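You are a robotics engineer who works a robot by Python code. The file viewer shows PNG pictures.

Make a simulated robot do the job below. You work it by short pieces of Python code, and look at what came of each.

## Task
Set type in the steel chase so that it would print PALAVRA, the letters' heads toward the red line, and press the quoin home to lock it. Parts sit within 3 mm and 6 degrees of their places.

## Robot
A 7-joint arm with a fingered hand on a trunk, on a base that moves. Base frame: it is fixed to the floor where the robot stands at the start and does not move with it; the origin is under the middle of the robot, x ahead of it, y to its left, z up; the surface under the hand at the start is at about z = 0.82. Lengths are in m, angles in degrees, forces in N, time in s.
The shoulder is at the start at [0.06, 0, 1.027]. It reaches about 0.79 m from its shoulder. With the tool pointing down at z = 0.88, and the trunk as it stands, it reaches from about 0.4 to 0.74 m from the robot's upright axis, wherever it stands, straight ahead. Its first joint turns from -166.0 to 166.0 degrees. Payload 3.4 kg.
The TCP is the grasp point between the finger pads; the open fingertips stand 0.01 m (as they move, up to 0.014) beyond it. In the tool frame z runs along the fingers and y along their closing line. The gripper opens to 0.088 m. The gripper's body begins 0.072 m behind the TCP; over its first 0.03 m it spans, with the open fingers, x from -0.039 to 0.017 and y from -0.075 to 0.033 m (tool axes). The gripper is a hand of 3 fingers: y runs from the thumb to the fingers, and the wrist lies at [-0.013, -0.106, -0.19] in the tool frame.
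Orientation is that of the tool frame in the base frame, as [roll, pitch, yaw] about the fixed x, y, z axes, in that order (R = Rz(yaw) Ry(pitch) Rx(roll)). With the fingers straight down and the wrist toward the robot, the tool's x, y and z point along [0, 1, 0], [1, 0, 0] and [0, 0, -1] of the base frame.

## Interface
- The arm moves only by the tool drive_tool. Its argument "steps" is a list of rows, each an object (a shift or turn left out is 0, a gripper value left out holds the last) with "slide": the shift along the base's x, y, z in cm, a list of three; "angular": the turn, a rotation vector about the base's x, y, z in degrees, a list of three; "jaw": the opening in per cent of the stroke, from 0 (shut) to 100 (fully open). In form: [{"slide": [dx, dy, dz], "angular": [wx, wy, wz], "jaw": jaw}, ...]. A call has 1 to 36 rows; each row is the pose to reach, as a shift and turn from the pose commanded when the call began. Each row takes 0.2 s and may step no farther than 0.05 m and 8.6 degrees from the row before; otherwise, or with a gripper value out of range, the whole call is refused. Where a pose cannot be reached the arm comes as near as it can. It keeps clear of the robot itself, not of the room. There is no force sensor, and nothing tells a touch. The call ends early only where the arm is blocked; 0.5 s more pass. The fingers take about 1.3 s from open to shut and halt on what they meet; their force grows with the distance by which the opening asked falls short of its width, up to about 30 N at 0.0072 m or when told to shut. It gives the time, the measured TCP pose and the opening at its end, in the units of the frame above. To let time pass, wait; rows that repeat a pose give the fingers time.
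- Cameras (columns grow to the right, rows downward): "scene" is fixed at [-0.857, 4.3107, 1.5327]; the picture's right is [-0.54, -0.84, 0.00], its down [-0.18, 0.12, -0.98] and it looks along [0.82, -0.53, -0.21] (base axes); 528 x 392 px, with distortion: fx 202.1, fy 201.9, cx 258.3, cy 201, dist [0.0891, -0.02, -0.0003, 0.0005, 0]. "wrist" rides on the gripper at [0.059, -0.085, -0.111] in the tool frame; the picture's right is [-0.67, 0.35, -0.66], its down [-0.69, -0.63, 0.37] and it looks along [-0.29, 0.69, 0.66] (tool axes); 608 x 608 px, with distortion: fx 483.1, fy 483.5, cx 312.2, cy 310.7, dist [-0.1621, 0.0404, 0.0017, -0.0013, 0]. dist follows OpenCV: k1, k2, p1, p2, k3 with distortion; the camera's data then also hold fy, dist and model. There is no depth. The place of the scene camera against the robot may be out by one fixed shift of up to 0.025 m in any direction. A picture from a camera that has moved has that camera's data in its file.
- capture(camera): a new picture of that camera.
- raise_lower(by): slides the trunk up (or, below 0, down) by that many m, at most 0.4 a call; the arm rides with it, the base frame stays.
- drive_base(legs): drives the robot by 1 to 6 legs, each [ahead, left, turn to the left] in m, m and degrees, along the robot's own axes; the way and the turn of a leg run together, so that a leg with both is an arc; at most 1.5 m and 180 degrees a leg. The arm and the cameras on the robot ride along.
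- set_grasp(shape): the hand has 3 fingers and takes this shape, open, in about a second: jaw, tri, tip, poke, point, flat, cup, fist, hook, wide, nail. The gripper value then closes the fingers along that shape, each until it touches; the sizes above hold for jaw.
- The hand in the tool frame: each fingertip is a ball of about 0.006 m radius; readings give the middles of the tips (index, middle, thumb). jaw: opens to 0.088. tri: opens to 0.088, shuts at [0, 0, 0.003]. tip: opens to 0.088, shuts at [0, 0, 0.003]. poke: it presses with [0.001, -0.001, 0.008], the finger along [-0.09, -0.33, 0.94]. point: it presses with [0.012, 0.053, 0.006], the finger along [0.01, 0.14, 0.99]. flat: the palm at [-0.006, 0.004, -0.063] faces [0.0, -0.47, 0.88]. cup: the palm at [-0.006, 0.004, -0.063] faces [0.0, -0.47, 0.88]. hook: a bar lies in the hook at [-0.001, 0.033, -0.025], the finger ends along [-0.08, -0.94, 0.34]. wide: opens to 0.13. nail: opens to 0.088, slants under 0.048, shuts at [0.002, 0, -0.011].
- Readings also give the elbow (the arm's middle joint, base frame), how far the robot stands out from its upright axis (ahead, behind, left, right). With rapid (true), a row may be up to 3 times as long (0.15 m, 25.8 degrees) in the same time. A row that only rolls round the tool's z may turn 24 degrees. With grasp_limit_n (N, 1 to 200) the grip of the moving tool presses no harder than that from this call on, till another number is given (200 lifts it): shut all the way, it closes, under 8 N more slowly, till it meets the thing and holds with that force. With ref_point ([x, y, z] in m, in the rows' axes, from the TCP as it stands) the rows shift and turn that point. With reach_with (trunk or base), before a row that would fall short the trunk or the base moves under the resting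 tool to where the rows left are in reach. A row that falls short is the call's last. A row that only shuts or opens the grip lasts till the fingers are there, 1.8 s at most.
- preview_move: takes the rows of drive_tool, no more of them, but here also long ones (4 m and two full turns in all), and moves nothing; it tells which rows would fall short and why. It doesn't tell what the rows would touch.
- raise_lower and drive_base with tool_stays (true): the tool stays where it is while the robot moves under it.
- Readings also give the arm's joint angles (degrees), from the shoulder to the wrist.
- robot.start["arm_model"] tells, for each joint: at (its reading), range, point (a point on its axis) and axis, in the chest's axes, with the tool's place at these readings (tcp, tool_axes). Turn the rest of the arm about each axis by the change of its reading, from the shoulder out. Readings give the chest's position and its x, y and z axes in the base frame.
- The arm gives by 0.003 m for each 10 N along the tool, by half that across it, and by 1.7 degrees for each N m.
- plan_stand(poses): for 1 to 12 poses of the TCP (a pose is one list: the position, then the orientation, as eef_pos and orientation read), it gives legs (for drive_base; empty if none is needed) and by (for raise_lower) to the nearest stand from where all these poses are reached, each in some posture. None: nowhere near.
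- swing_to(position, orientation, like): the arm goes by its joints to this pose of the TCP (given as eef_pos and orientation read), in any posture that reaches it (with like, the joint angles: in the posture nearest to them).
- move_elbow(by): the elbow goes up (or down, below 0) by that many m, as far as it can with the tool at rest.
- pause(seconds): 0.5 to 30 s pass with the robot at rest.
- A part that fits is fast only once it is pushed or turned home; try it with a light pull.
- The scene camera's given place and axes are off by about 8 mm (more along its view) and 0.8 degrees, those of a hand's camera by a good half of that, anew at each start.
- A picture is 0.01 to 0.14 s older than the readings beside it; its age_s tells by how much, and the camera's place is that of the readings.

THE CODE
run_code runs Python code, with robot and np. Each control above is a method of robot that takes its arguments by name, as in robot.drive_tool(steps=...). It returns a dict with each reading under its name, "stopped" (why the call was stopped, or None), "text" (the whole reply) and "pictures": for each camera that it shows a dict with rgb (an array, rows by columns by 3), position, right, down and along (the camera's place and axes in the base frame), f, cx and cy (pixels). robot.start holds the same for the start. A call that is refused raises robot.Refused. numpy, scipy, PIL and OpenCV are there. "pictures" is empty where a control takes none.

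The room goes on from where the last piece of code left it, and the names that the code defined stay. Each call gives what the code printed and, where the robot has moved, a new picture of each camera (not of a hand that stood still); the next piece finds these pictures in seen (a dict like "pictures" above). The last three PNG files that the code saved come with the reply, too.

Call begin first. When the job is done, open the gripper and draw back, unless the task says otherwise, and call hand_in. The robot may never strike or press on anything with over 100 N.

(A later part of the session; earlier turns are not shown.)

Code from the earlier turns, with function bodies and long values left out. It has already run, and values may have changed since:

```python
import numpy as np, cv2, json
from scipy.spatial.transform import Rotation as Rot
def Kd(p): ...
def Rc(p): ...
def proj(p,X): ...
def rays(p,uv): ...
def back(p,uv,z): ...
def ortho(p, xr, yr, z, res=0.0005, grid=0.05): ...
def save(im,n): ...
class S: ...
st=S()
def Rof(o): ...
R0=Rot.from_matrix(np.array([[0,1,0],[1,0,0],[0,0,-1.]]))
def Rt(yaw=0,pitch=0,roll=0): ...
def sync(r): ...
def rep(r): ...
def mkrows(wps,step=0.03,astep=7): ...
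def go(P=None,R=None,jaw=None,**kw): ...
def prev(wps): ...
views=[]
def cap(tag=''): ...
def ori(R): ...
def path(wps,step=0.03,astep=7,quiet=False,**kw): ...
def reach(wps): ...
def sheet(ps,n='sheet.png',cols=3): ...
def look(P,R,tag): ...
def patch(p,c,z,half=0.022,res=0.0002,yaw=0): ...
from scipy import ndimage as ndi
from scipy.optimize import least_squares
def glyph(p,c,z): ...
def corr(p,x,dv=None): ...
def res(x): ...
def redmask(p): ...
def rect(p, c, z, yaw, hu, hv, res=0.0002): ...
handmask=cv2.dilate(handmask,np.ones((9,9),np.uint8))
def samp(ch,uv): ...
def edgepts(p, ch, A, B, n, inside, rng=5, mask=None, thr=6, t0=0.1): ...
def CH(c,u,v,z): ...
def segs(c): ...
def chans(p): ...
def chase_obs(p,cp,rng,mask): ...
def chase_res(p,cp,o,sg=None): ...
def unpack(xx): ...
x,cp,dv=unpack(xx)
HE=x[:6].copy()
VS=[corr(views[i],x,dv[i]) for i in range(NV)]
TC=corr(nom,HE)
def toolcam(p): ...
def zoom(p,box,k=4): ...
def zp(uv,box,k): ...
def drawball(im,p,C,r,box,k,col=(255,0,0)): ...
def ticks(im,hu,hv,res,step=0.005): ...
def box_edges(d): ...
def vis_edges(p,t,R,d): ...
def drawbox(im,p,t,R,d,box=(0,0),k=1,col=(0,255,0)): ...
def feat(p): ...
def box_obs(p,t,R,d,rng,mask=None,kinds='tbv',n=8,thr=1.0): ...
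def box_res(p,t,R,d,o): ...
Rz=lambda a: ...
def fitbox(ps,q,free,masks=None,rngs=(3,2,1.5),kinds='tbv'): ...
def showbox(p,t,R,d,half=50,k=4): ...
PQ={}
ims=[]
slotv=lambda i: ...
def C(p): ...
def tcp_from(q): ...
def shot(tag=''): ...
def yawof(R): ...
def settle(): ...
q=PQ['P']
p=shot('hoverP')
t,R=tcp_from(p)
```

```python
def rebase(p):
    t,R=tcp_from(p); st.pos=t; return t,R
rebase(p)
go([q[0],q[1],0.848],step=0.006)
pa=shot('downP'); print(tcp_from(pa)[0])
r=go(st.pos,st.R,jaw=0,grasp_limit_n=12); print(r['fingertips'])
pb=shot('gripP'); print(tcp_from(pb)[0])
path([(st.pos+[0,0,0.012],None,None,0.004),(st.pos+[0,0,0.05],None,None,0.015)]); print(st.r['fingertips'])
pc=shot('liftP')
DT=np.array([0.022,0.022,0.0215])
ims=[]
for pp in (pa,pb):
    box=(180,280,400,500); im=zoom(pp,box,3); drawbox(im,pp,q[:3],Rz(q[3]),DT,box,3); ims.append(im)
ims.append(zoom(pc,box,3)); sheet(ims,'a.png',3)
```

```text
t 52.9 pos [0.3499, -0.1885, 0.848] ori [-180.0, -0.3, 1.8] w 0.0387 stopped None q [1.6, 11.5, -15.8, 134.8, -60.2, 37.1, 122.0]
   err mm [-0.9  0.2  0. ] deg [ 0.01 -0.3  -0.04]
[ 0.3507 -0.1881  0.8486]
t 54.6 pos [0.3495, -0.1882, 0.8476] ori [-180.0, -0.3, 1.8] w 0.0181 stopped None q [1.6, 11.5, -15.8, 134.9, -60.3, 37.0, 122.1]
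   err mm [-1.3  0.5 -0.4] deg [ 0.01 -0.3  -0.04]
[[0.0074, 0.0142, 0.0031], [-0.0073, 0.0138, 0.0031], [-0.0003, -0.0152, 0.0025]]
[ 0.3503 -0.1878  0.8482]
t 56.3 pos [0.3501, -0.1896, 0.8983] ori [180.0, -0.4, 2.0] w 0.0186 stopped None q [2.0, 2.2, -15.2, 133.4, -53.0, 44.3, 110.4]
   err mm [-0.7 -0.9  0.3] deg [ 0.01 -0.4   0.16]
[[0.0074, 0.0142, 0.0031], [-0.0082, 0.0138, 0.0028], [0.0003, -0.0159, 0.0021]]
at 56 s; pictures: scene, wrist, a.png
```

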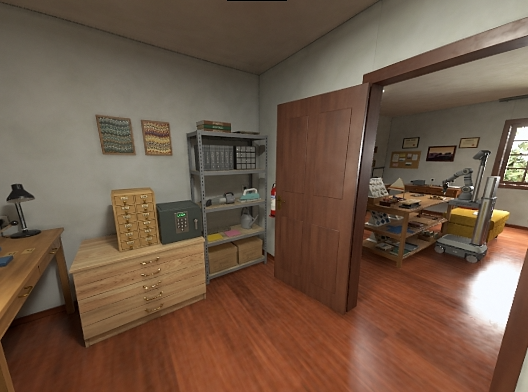

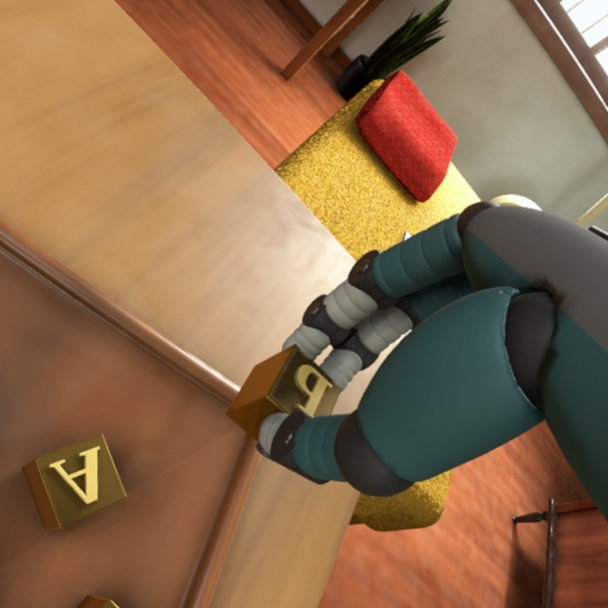

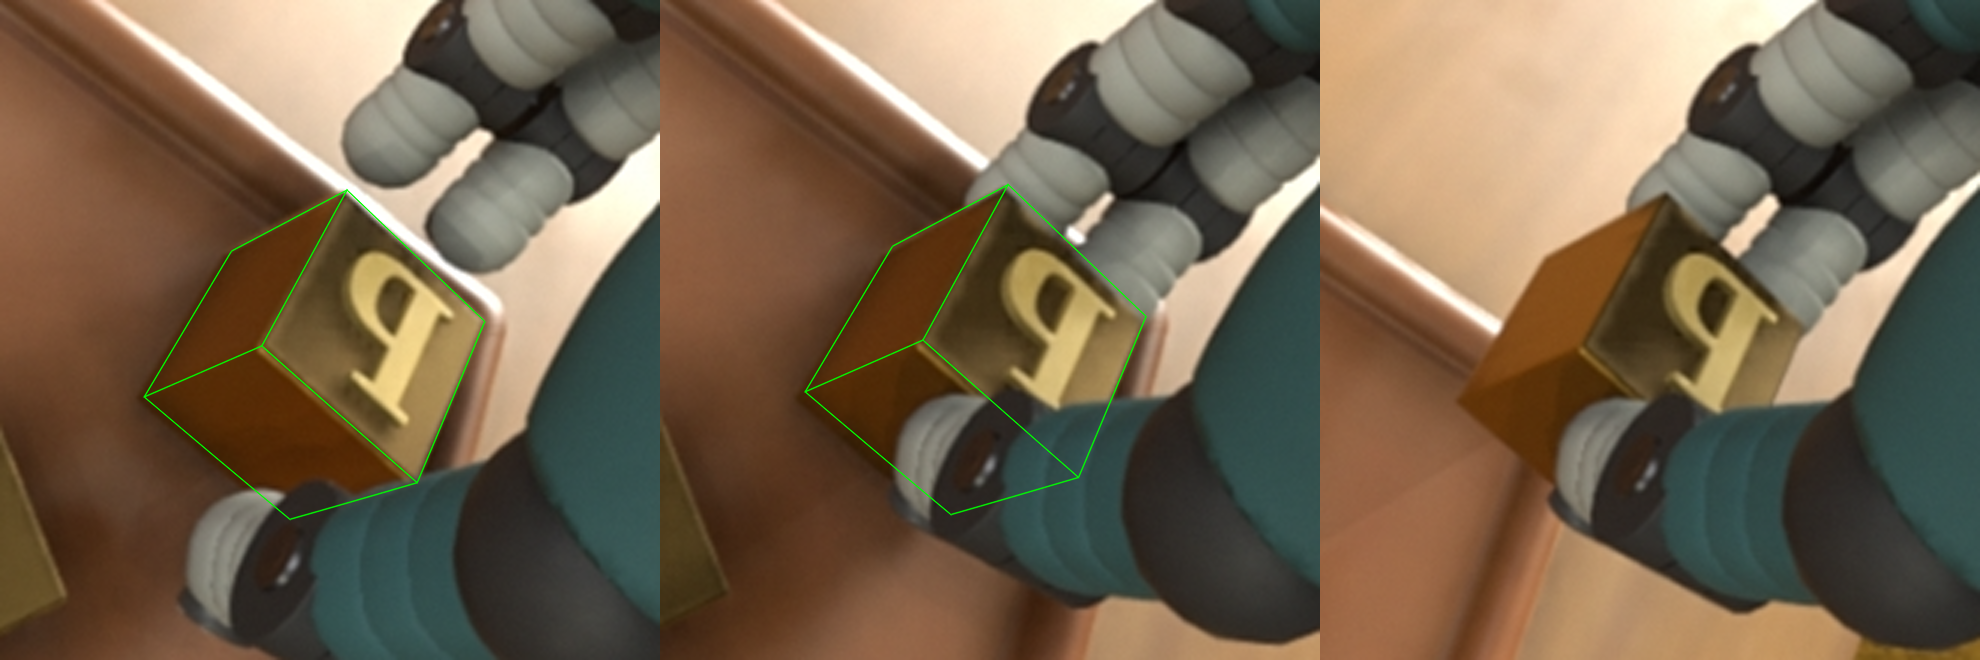

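```python
UC=-0.0175
tgt=CH(cp,UC,slotv(0)+0.001,0.880)
path([([0.50,-0.17,0.91],Rt(-50)),(tgt+[0,0,0.02],Rt(cp[2])),(tgt,None,None,0.008)])
p=shot('overP'); t,R=tcp_from(p); print(t,yawof(R),tgt)
def chase_lines(c):
    z=c[3]-0.0002; f=lambda u,v,z=z:CH(c,u,v,z); L=0.0932; E=0.1072
    Ls=[(f(-0.006,-E),f(-0.006,E)),(f(-0.029,-E),f(-0.029,E)),(f(0.006,-E),f(0.006,E)),(f(-0.041,-E),f(-0.041,E)),(f(-0.006,-L),f(-0.029,-L)),(f(-0.006,L),f(-0.029,L)),(f(0.006,-E),f(-0.041,-E)),(f(0.006,E),f(-0.041,E))]
    return Ls+[(s_[1],s_[2]) for s_ in segs(c)]
def drawchase(im,p,c,box=(0,0),k=1,col=(0,255,255)):
    for A,B in chase_lines(c):
        uv=zp(proj(p,A+np.outer(np.linspace(0,1,40),B-A)),box,k); uv=uv[np.abs(uv).max(1)<5e3]
        if len(uv)>1: cv2.polylines(im,[np.round(uv*16).astype(np.int32)],False,col,1,cv2.LINE_AA,4)
box=(0,130,480,608); im=zoom(p,box,3); drawchase(im,p,cp,box,3); save(im,'a.png')
```

```text
t 60.0 pos [0.624, -0.159, 0.8796] ori [-180.0, -0.3, 72.8] w 0.0182 stopped None q [29.3, 42.4, 17.8, 80.0, -25.8, 23.5, 17.7]
   err mm [-2.2 -0.8 -0.4] deg [ 0.29 -0.09 -0.32]
[ 0.625  -0.1582  0.8812] [  0.1125   0.0378 -16.9949] [ 0.6262 -0.1582  0.88  ]
at 60 s; pictures: scene, wrist, a.png
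```

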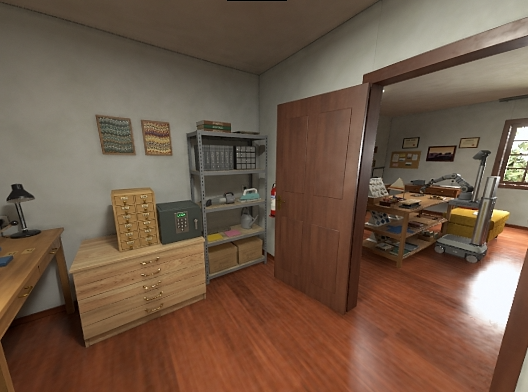

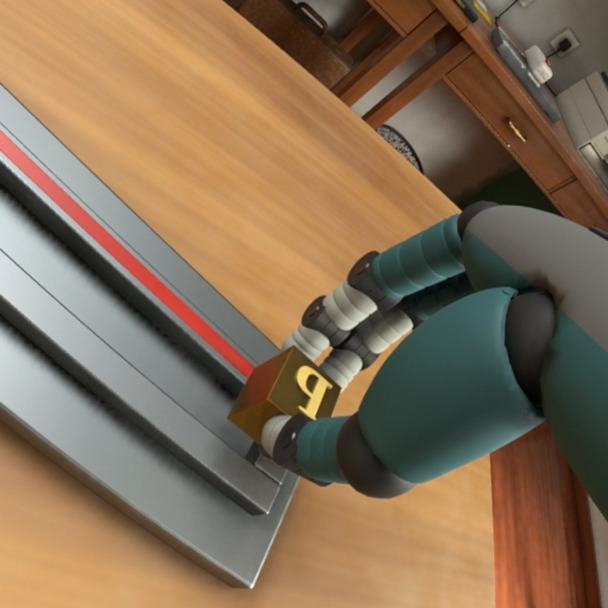

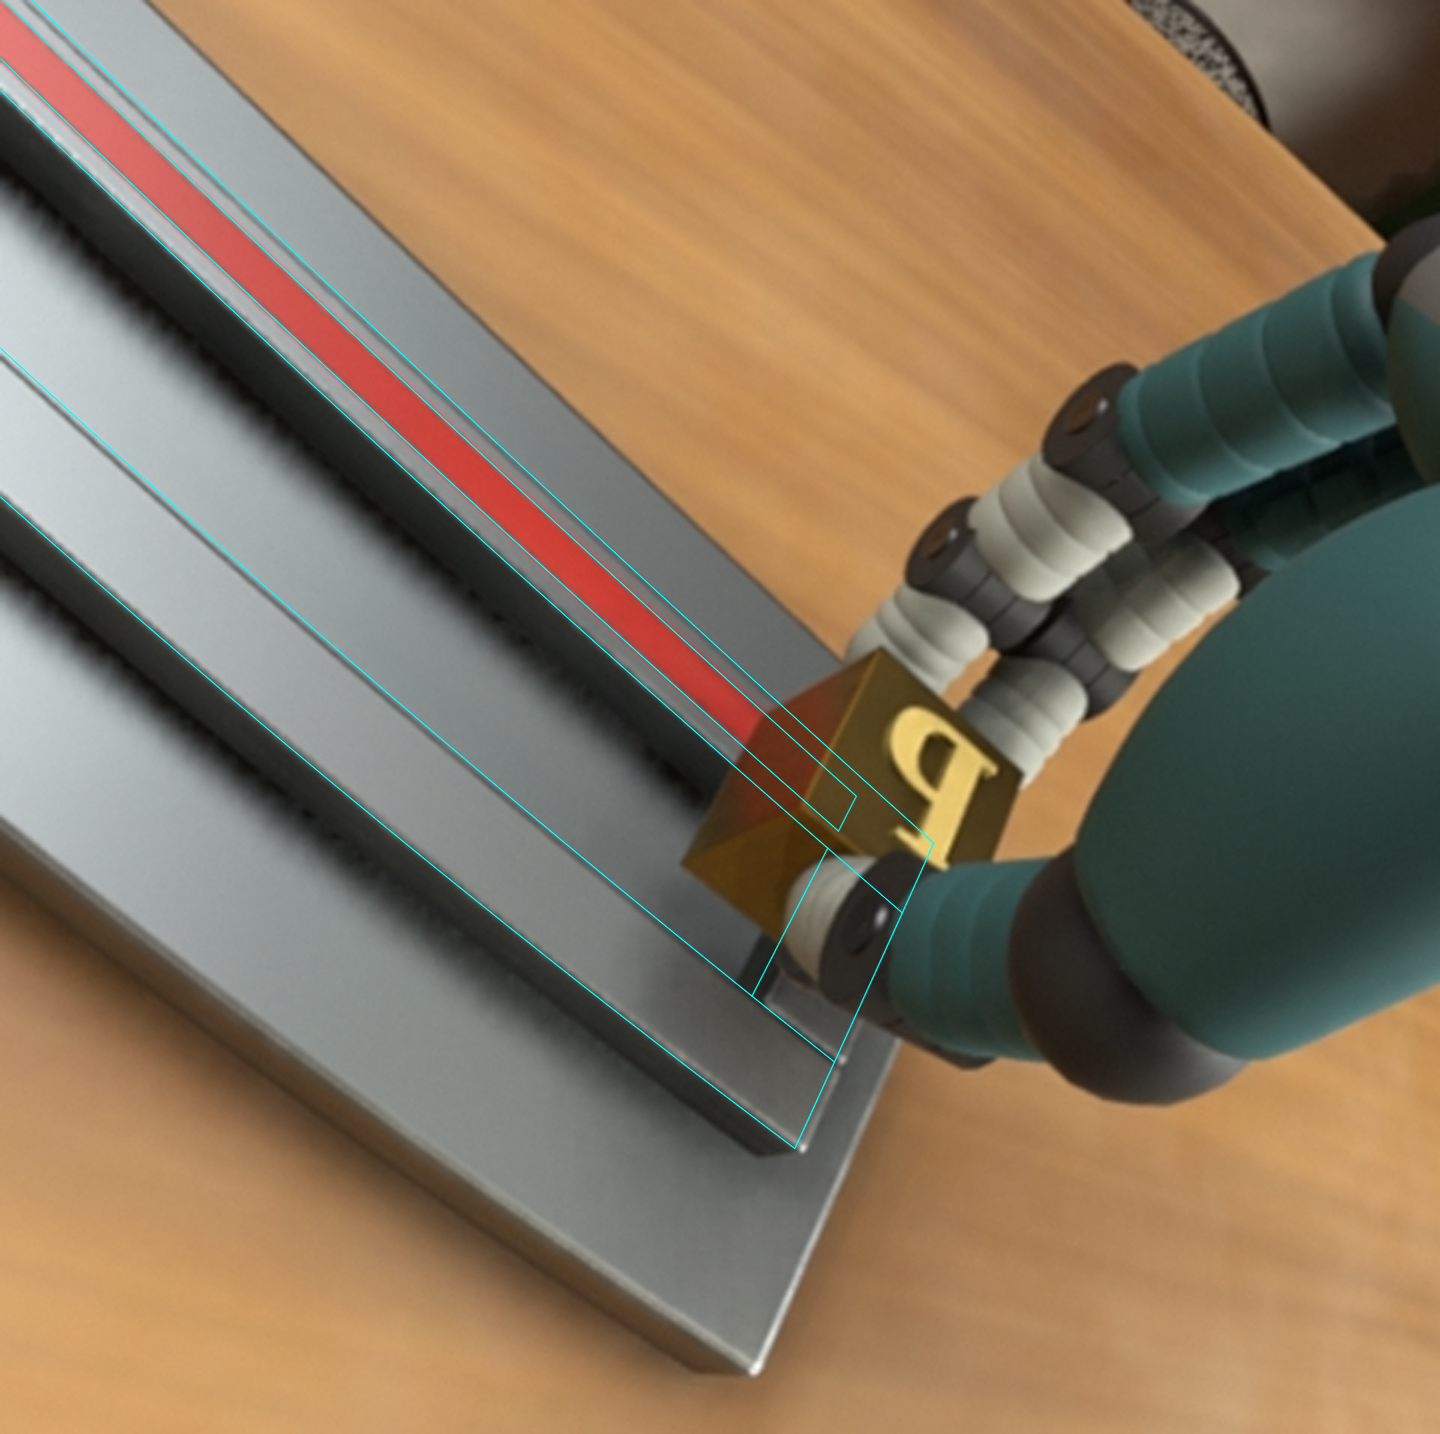

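```python
gmask=np.zeros((608,608),np.uint8)
cv2.fillPoly(gmask,[np.array([[256,432],[262,416],[276,410],[300,409],[345,412],[360,385],[420,330],[608,300],[608,530],[400,505],[300,490],[255,455]])],1)
gmask=cv2.dilate(gmask,np.ones((7,7),np.uint8))
def inhand(p,d=DT,t0=(0,-0.0005,-0.002),sig=(0.002,0.001,0.0007),rngs=(5,3,2,1.5),kinds='tbv',show=None,asig=3):
    pc=toolcam(p); z=np.r_[t0,0,0,0.]
    for rng in rngs:
        o=box_obs(pc,z[:3],Rot.from_rotvec(z[3:])*R0,d,rng,gmask,kinds,n=12,thr=1.5)
        f=lambda w:np.r_[box_res(pc,w[:3],Rot.from_rotvec(w[3:])*R0,d,o)/0.6,(w[:3]-t0)/np.array(sig),np.degrees(w[3:])/asig]
        s_=least_squares(f,z,x_scale=[.001]*3+[.02]*3,loss='soft_l1',f_scale=1); z=s_.x
    Rb=Rot.from_rotvec(z[3:])*R0
    print('inhand top mm',(z[:3]*1000).round(2),'rot(tool) deg',np.degrees(z[3:]).round(2),'bottom',((z[:3]+Rb.apply([0,0,-d[2]]))*1000).round(2),'n',len(o),'med',np.median(np.abs(s_.fun[:len(o)])).round(2)*0.6)
    if show:
        box=(200,320,360,480); im=zoom(pc,box,6); drawbox(im,pc,z[:3],Rb,d,box,6)
        for j,s1,uv,nn in o: cv2.circle(im,tuple(zp(uv,box,6).round().astype(int).tolist()),2,(255,0,0),-1)
        save(im,show)
    return z[:3],Rb
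inhand(pb); inhand(pc); inhand(p,sig=(0.01,0.01,0.01)); tb,Rb=inhand(p,show='a.png')
```

```text
inhand top mm [ 1.04 -0.99 -2.84] rot(tool) deg [0.96 0.21 1.14] bottom [ 1.12 -1.35 18.66] n 59 med 0.18
inhand top mm [ 0.99 -1.68 -3.71] rot(tool) deg [0.52 0.22 1.  ] bottom [ 1.08 -1.87 17.78] n 70 med 0.186
inhand top mm [ 0.92 -1.71 -3.66] rot(tool) deg [ 1.37 -1.43 -0.74] bottom [ 0.38 -2.23 17.83] n 72 med 0.21
inhand top mm [ 0.84 -1.57 -3.48] rot(tool) deg [ 1.42 -1.41 -0.76] bottom [ 0.3  -2.1  18.01] n 72 med 0.288
at 60 s; pictures: a.png
```

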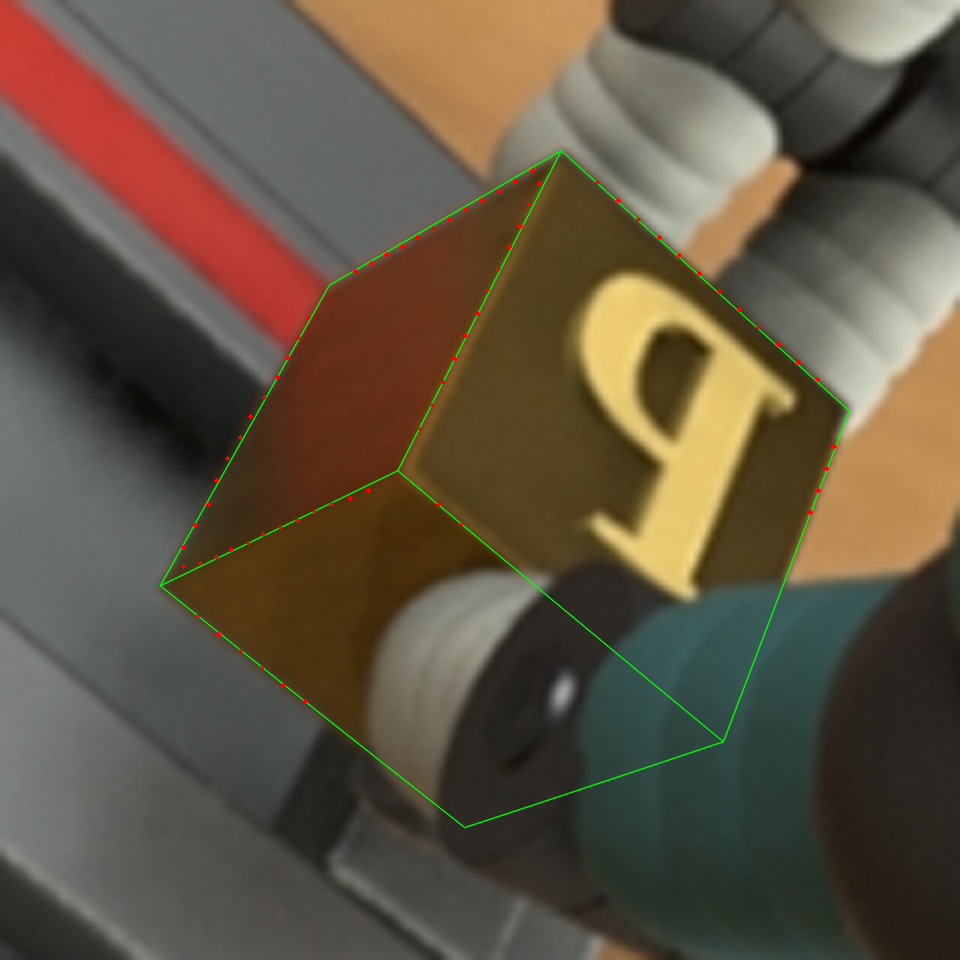

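```python
def sil_obs(pc,t,R,d,rng,mask,n=14,mode='brass'):
    im=pc['rgb'].astype(np.float32)
    im=cv2.GaussianBlur(im,(0,0),0.4); o=[]; cen=proj(pc,t+R.apply([0,0,-d[2]/2]))[0]
    for j,A,B,k,f in vis_edges(pc,t,R,d):
        if min(f)>0: continue
        ts=np.linspace(0.1,0.9,n); P=t+R.apply(A+np.outer(ts,B-A)); uv=proj(pc,P); tg=proj(pc,P+R.apply(B-A)*1e-3)-uv
        for s_,a,dd in zip(ts,uv,tg):
            if not(rng+3<a[0]<604-rng and rng+3<a[1]<604-rng): continue
            if mask is not None and mask[int(a[1]),int(a[0])]: continue
            dd=dd/np.linalg.norm(dd); nn=np.array([-dd[1],dd[0]]); 
            if nn@(a-cen)<0: nn=-nn
            ss=np.arange(-rng,rng+.01,0.1)
            pr=np.array([np.mean([ndi.map_coordinates(im[...,c],(a+np.outer(ss,nn)+q_*dd).T[::-1],order=1) for q_ in(-1,0,1)],0) for c in range(3)])
            w=pr[:,-3:].mean(1)-pr[:,:3].mean(1); cn=np.linalg.norm(w)
            if cn<22: continue
            y=(w/cn)@(pr-pr[:,:3].mean(1)[:,None])/cn
            ix=np.where((y[:-1]<0.5)&(y[1:]>=0.5))[0]
            if len(ix)!=1: continue
            i=ix[0]; s0=ss[i]+0.1*(0.5-y[i])/(y[i+1]-y[i]); o.append((j,s_,a+s0*nn,nn))
    return o
DT=np.array([0.0221,0.0221,0.0214])
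def inhand(p,d=DT,t0=(0,-0.0005,-0.002),sig=(0.002,0.0007,0.0004),show=None,asig=(1.5,1.5,3),mask=None):
    pc=toolcam(p); z=np.r_[t0,0,0,0.]; mask=gmask if mask is None else mask
    for rng in (6,4,3,3):
        o=sil_obs(pc,z[:3],Rot.from_rotvec(z[3:])*R0,d,rng,mask)
        f=lambda w:np.r_[box_res(pc,w[:3],Rot.from_rotvec(w[3:])*R0,d,o)/0.6,(w[:3]-t0)/np.array(sig),np.degrees(w[3:])/np.array(asig)]
        s_=least_squares(f,z,x_scale=[.001]*3+[.02]*3,loss='soft_l1',f_scale=1); z=s_.x
    Rb=Rot.from_rotvec(z[3:])*R0
    print('inhand top mm',(z[:3]*1000).round(2),'rot(tool) deg',np.degrees(z[3:]).round(2),'bottom',((z[:3]+Rb.apply([0,0,-d[2]]))*1000).round(2),'n',len(o),'med %.2f'%(np.median(np.abs(s_.fun[:len(o)]))*0.6))
    if show:
        box=(200,320,360,480); im=zoom(pc,box,6); drawbox(im,pc,z[:3],Rb,d,box,6)
        for j,s1,uv,nn in o: cv2.circle(im,tuple(zp(uv,box,6).round().astype(int).tolist()),2,(255,0,0),-1)
        save(im,show)
    return z[:3],Rb
inhand(pb); inhand(pc); inhand(C(dict(seen['wrist']))); tb,Rb=inhand(p,show='a.png')
# plate outline from good views
ims=[]
for i in [3,4,7,6]:
    im=rect(VS[i],CH(cp,-0.0175,0,0)[:2],0.835,cp[2],0.055,0.125,0.00025)[0]; ims.append(ticks(im,0.055,0.125,0.00025,0.01))
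sheet(ims,'b.png',2)
```

```text
inhand top mm [ 0.99 -0.96 -2.16] rot(tool) deg [-0.17  0.14  0.88] bottom [ 1.04 -0.89 19.24] n 52 med 0.42
inhand top mm [ 0.91 -1.46 -3.59] rot(tool) deg [1.19 0.18 0.48] bottom [ 0.98 -1.91 17.8 ] n 55 med 0.20
inhand top mm [ 0.48 -0.98 -3.17] rot(tool) deg [ 3.59 -0.55 -0.39] bottom [ 0.27 -2.32 18.19] n 54 med 0.23
inhand top mm [ 0.49 -0.99 -3.18] rot(tool) deg [ 3.61 -0.57 -0.41] bottom [ 0.28 -2.34 18.17] n 54 med 0.23
at 60 s; pictures: a.png, b.png
```

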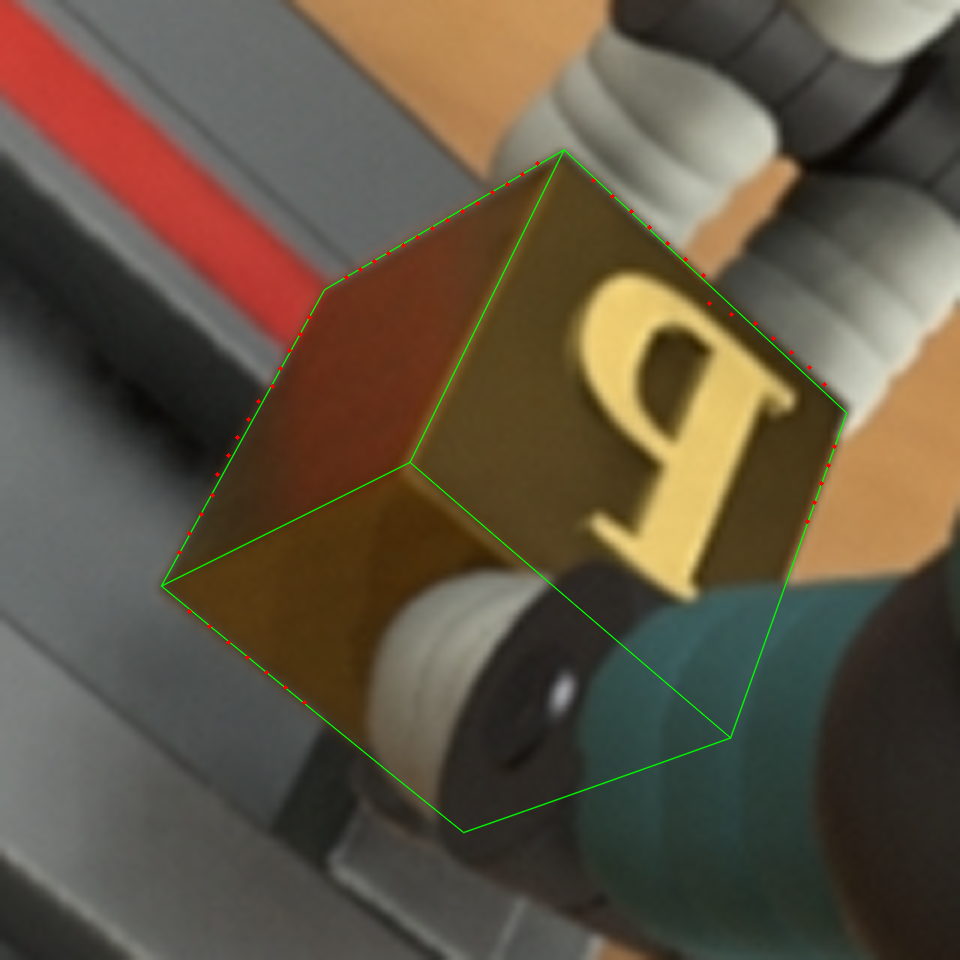

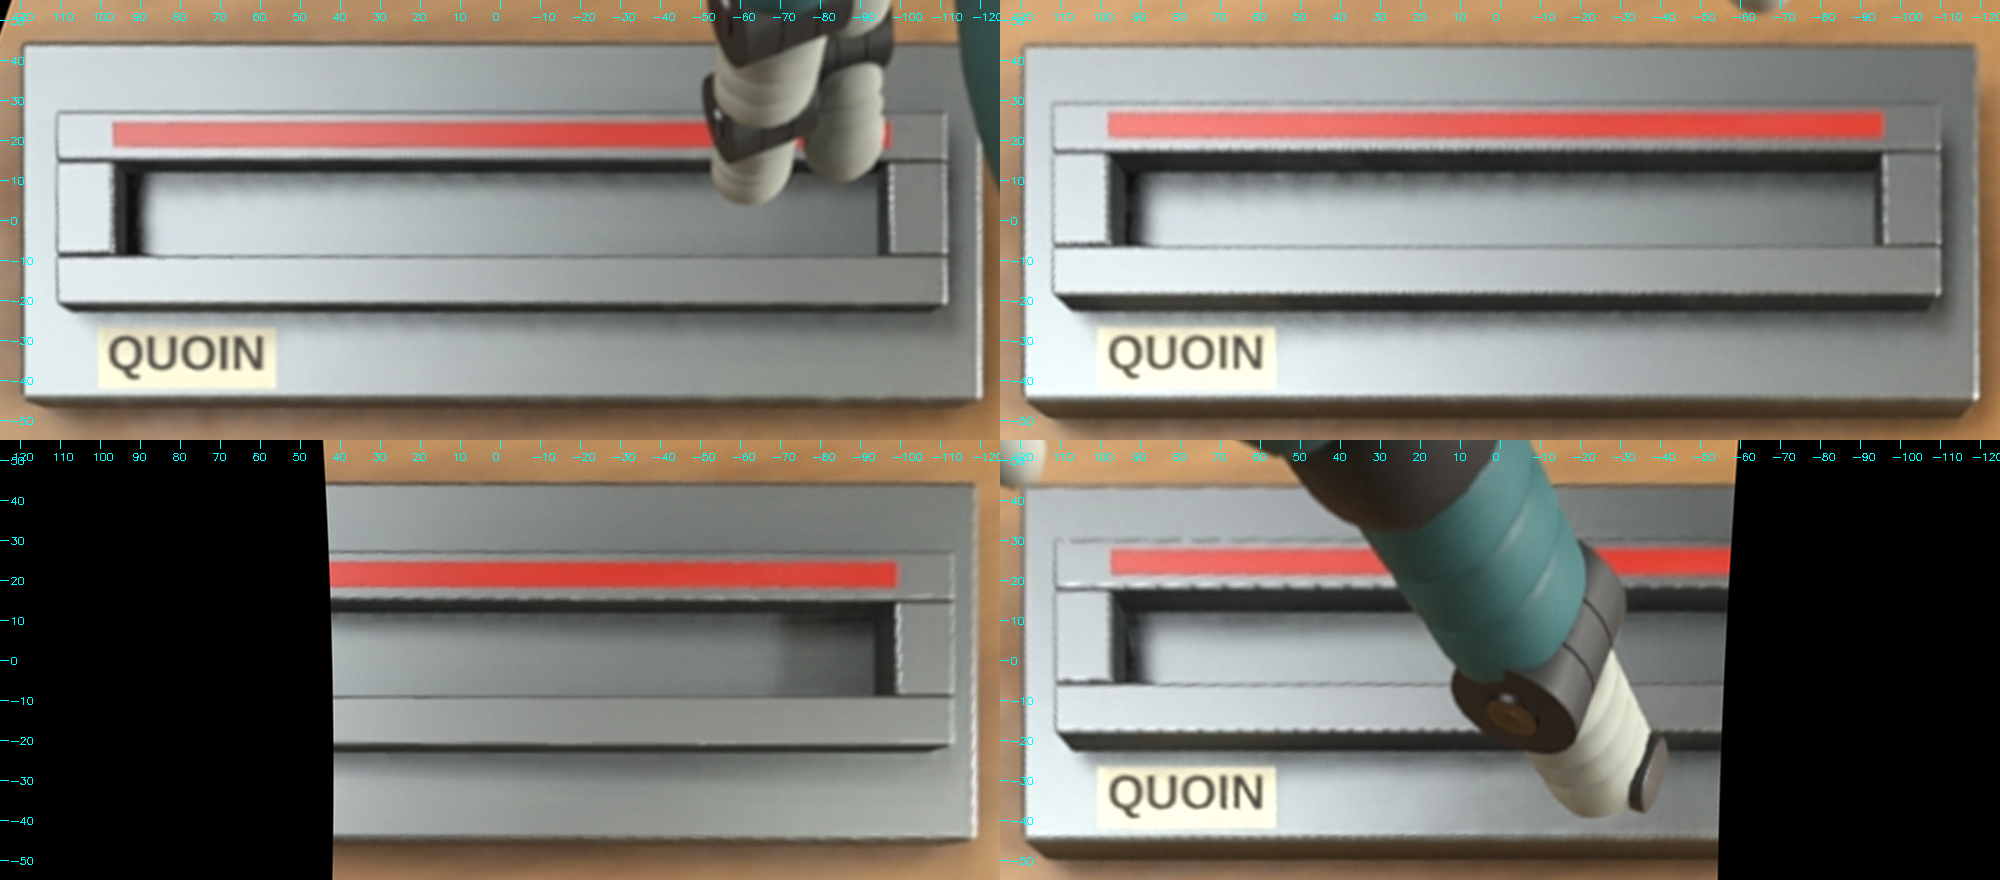

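```python
pl=np.array([0.0267,0.1192,0.1192,-0.0617,0.8255,0.835]) # far u, right v, left v, near u, z bottom, z top
def segs2(c,pl):
    f=lambda u,v,z:CH(c,u,v,z); U=f(1,0,0)-f(0,0,0); V=f(0,1,0)-f(0,0,0); uf,vr,vl,un,zb,zt=pl
    S_=segs(c); S_[0]=S_[0][:3]+(40,)+S_[0][4:]; S_[1]=S_[1][:3]+(40,)+S_[1][4:]
    return S_+[('w',f(uf,-vr,zt),f(uf,vl,zt),30,U),('w',f(un,-vr,zt),f(uf,-vr,zt),14,-V),('w',f(un,vl,zt),f(uf,vl,zt),14,V)]
def chase_obs2(p,pl,rng,mask):
    ch=chans(p); im=p['rgb'].astype(float); ch['w']=im[...,0]-im[...,2]; o=[]
    camv=(Rz(-cp[2]).apply(p['position']-CH(cp,0,0,0)))[1]
    for j,(k,A,B,n,ins) in enumerate(segs2(cp,pl)):
        if (j==9 and camv<-0.11) or (j==10 and camv>0.11): continue
        for t,uv,nn in edgepts(p,ch[k],A,B,n,ins,rng,mask,thr={'r':12,'l':4,'w':10}[k],t0=0.3 if n==3 else 0.04): o.append((j,t,uv,nn))
    return o
ids=[0,1,3,4,5,6,7,8,11]
for it in range(2):
    O={i:chase_obs2(VS[i],pl,3,handmask) for i in ids}
    def f(z):
        q_=pl.copy(); q_[[0,1,2,5]]=z; sg=segs2(cp,q_); return np.concatenate([chase_res(VS[i],cp,O[i],sg) for i in ids])
    s_=least_squares(f,pl[[0,1,2,5]],x_scale=0.001,loss='soft_l1',f_scale=0.3); pl[[0,1,2,5]]=s_.x
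print(pl,np.median(np.abs(s_.fun)))
hmask=np.zeros((608,608),np.uint8)
cv2.fillPoly(hmask,[np.array([[222,416],[250,365],[282,340],[305,305],[365,245],[460,200],[608,200],[608,530],[400,505],[300,492],[255,455]])],1)
hmask=cv2.dilate(hmask,np.ones((9,9),np.uint8))
def locate(p,mask=hmask,show=None,verbose=True):
    dv=np.zeros(6); sg=segs2(cp,pl); Z=np.zeros(6)
    for rng in (6,3):
        o=chase_obs2(corr(p,Z,dv),pl,rng,mask)
        f=lambda w:np.r_[chase_res(corr(p,Z,w),cp,o,sg)/0.6,w/np.array([.0005]*3+[.0017]*3)]
        s_=least_squares(f,dv,x_scale=0.001,loss='soft_l1'); dv=s_.x
    q_=corr(p,Z,dv); t,R=tcp_from(q_)
    if verbose: print('locate: dTCP mm',((t-tcp_from(p)[0])*1000).round(2),'n',np.bincount([a[0] for a in o],minlength=11),'med %.2f'%(np.median(np.abs(s_.fun[:len(o)]))*0.6),'TCP uvz',(toch(t)*1000).round(2),'rpy',(yawof(R)-[0,0,cp[2]]).round(2))
    return q_,t,R
def toch(X): 
    w=Rz(-cp[2]).apply(np.array(X)-CH(cp,UC,0,0)); return w
q_,t,R=locate(p)
locate(C(dict(seen['wrist'])));
```

```text
[ 0.0275  0.1203  0.1201 -0.0617  0.8255  0.8335] 0.09999999999999012
locate: dTCP mm [ 0.63  0.85 -0.72] n [27 25  0  0  0  0  0  0 19  6  0] med 0.09 TCP uvz [ -0.84 -80.32 880.49] rpy [ 0.25  0.08 -0.17]
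locate: dTCP mm [ 0.62  0.89 -0.72] n [27 25  0  0  0  0  0  0 19  6  0] med 0.09 TCP uvz [ -0.86 -80.29 880.49] rpy [ 0.25  0.07 -0.17]
at 60 s; pictures: none, as the robot has not moved
```

```python
def fromch(u,v,z): return CH(cp,UC+u/1000,v/1000,z/1000)
def shift(d,dyaw=0,step=0.004,**kw):
    w=Rz(cp[2]).apply(np.array(d)/1000); return go(st.pos+w,Rz(dyaw)*st.R,step=step,**kw)
def view(p,n='a.png',box=(150,300,370,520),k=5,bx=None,d=None):
    im=zoom(p,box,k); drawchase(im,p,cp,box,k)
    if bx is not None: drawbox(im,toolcam(p),bx[0],bx[1],DT if d is None else d,box,k)
    save(im,n)
cur=toch(t)*1000
shift(np.array([1.8,-80.5,864.6])-cur,0.2)
p=shot('P1'); q_,t,R=locate(p); bx=inhand(p); view(q_)
```

```text
t 61.3 pos [0.6278, -0.1595, 0.8651] ori [-180.0, -0.3, 72.8] w 0.0182 stopped None q [28.4, 44.4, 16.8, 79.3, -26.2, 22.0, 18.2]
   err mm [-0.9 -0.3  1. ] deg [ 0.29 -0.09 -0.52]
locate: dTCP mm [ 0.6  -0.42  0.59] n [27 24  0  0  0  0  0  0 19  6  0] med 0.09 TCP uvz [  2.33 -81.   865.34] rpy [ 0.2   0.04 -0.22]
inhand top mm [ 0.2  -0.45 -2.62] rot(tool) deg [5.18 0.66 0.1 ] bottom [ 0.45 -2.38 18.69] n 55 med 0.22
at 61 s; pictures: scene, wrist, a.png
```

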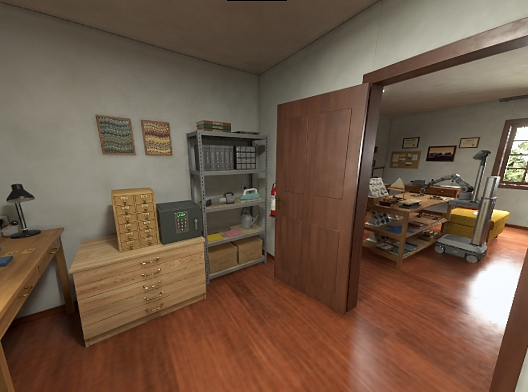

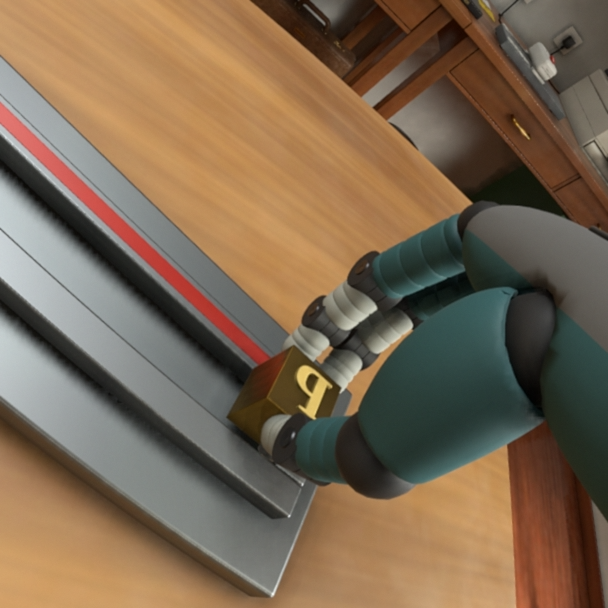

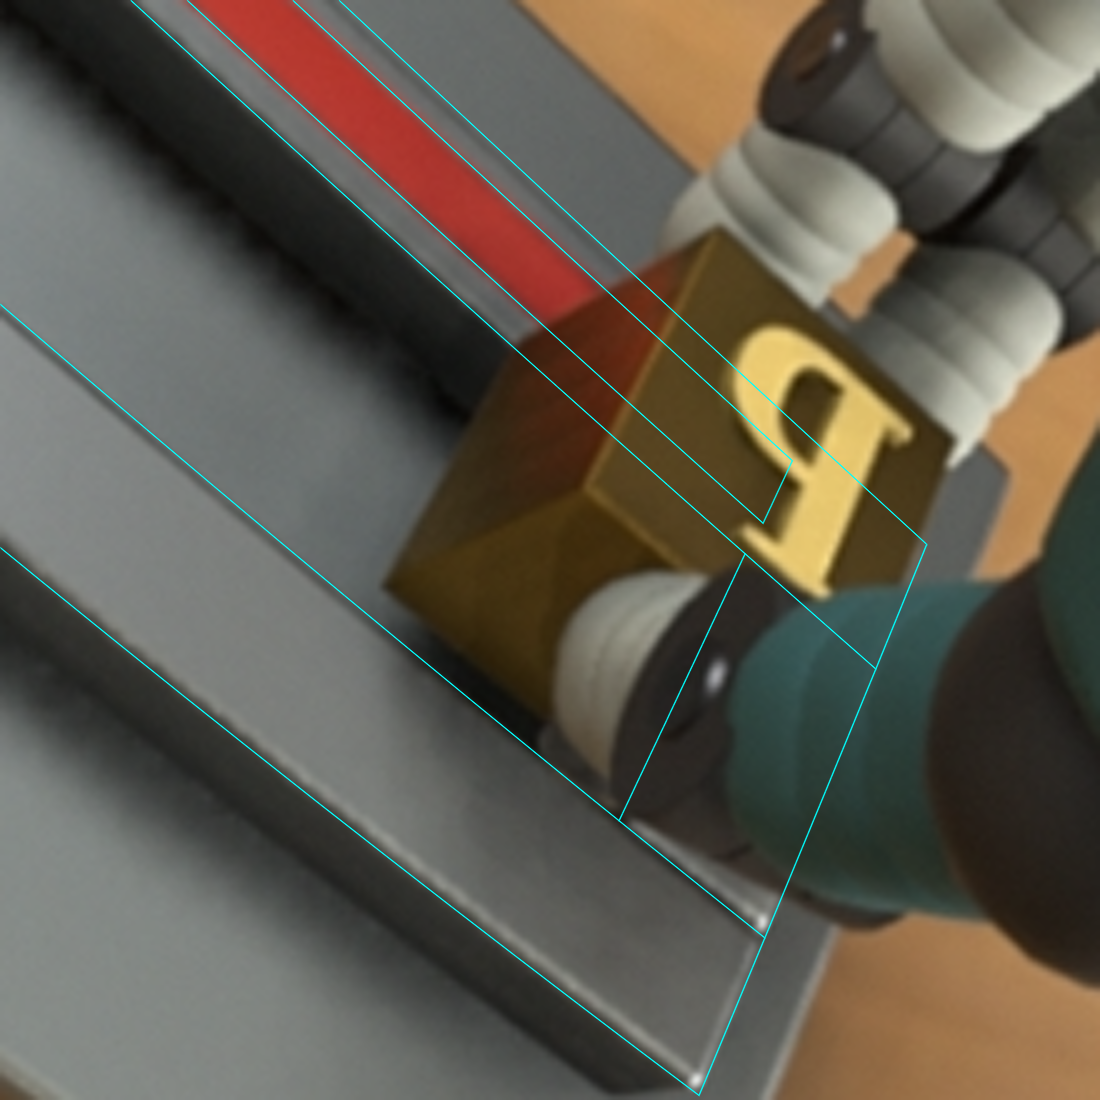

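```python
def gam(im,g=0.55): return (255*(im/255.)**g).astype(np.uint8)
box=(215,335,345,465); ims=[]
for pp in [pb,pc,views[-2],views[-1]]:
    im=gam(zoom(pp,box,7)); drawbox(im,TC,np.array([0.0003,-0.0012,-0.0026]),R0,DT,box,7); ims.append(im)
sheet(ims,'a.png',2)
```

```text
at 61 s; pictures: a.png
```

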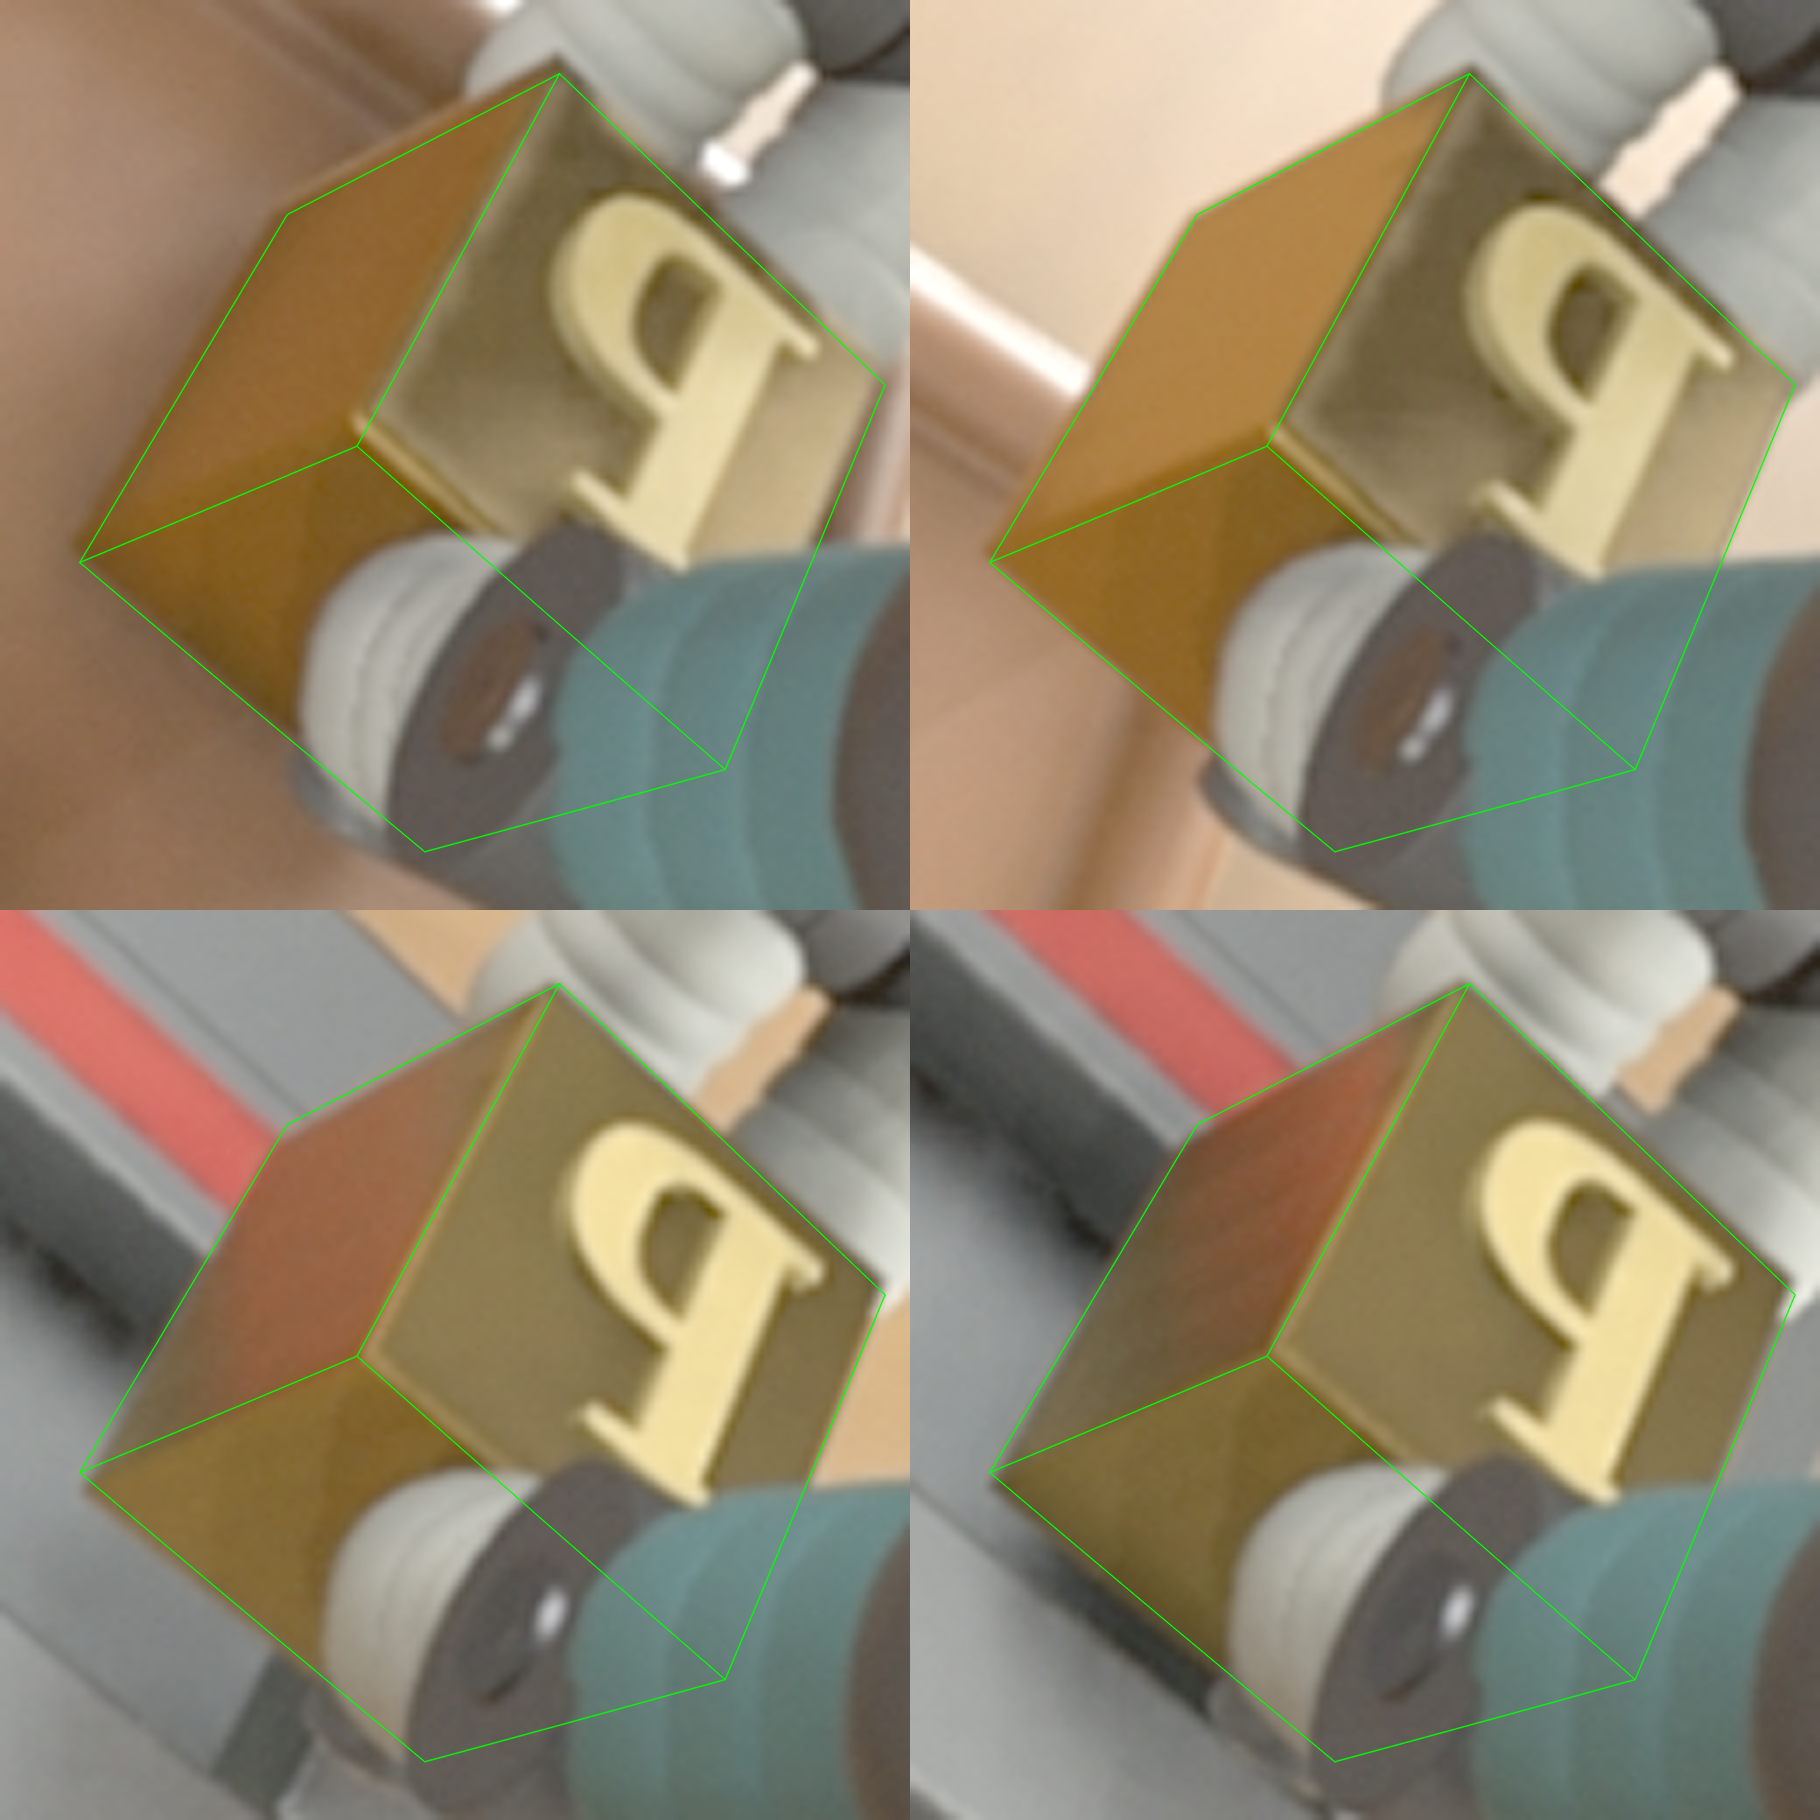

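```python
shift([-0.4,0.4,-2.0],0.3,step=0.001)
p=shot('P2'); q_,t,R=locate(p); bx=inhand(p); 
def view2(p,box=(190,320,350,480),k=6,bx=None,d=None):
    im=gam(zoom(p,box,k),0.7); drawchase(im,p,cp,box,k)
    if bx is not None: drawbox(im,toolcam(p),bx[0],bx[1],DT if d is None else d,box,k)
    return im
i1=view2(q_)
shift([0,0,-2.0],step=0.0007)
p=shot('P3'); q_,t,R=locate(p); bx=inhand(p); print(st.r['fingertips'])
sheet([i1,view2(q_)],'a.png',2)
```

```text
t 62.1 pos [0.6281, -0.1577, 0.8617] ori [180.0, -0.3, 73.3] w 0.0181 stopped None q [28.6, 44.7, 17.0, 79.4, -26.3, 21.6, 17.8]
   err mm [-0.3  1.  -0.4] deg [ 0.29 -0.09 -0.32]
locate: dTCP mm [ 0.24 -0.91  0.85] n [27 25  0  0  0  0  0  0 20  6  0] med 0.09 TCP uvz [  2.21 -80.74 862.26] rpy [0.19 0.   0.29]
inhand top mm [ 0.34 -1.26 -2.45] rot(tool) deg [ 4.03 -0.48 -0.09] bottom [ 0.16 -2.76 18.9 ] n 53 med 0.29
t 63.0 pos [0.6278, -0.1594, 0.8593] ori [180.0, -0.3, 73.3] w 0.0181 stopped None q [28.5, 44.9, 16.8, 79.7, -26.4, 21.2, 17.9]
   err mm [-0.6 -0.7 -0.8] deg [ 0.29 -0.09 -0.32]
locate: dTCP mm [ 0.66 -0.5   0.65] n [27 25  0  0  0  0  0  0 20  6  0] med 0.09 TCP uvz [  1.76 -80.63 859.89] rpy [0.28 0.05 0.33]
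inhand top mm [-0.13 -0.03 -1.49] rot(tool) deg [ 0.21 -0.19 -0.36] bottom [-0.2  -0.11 19.91] n 52 med 0.37
[[0.0074, 0.0142, 0.0031], [-0.0082, 0.0138, 0.0028], [-0.0013, -0.0161, 0.0025]]
at 63 s; pictures: scene, wrist, a.png
```

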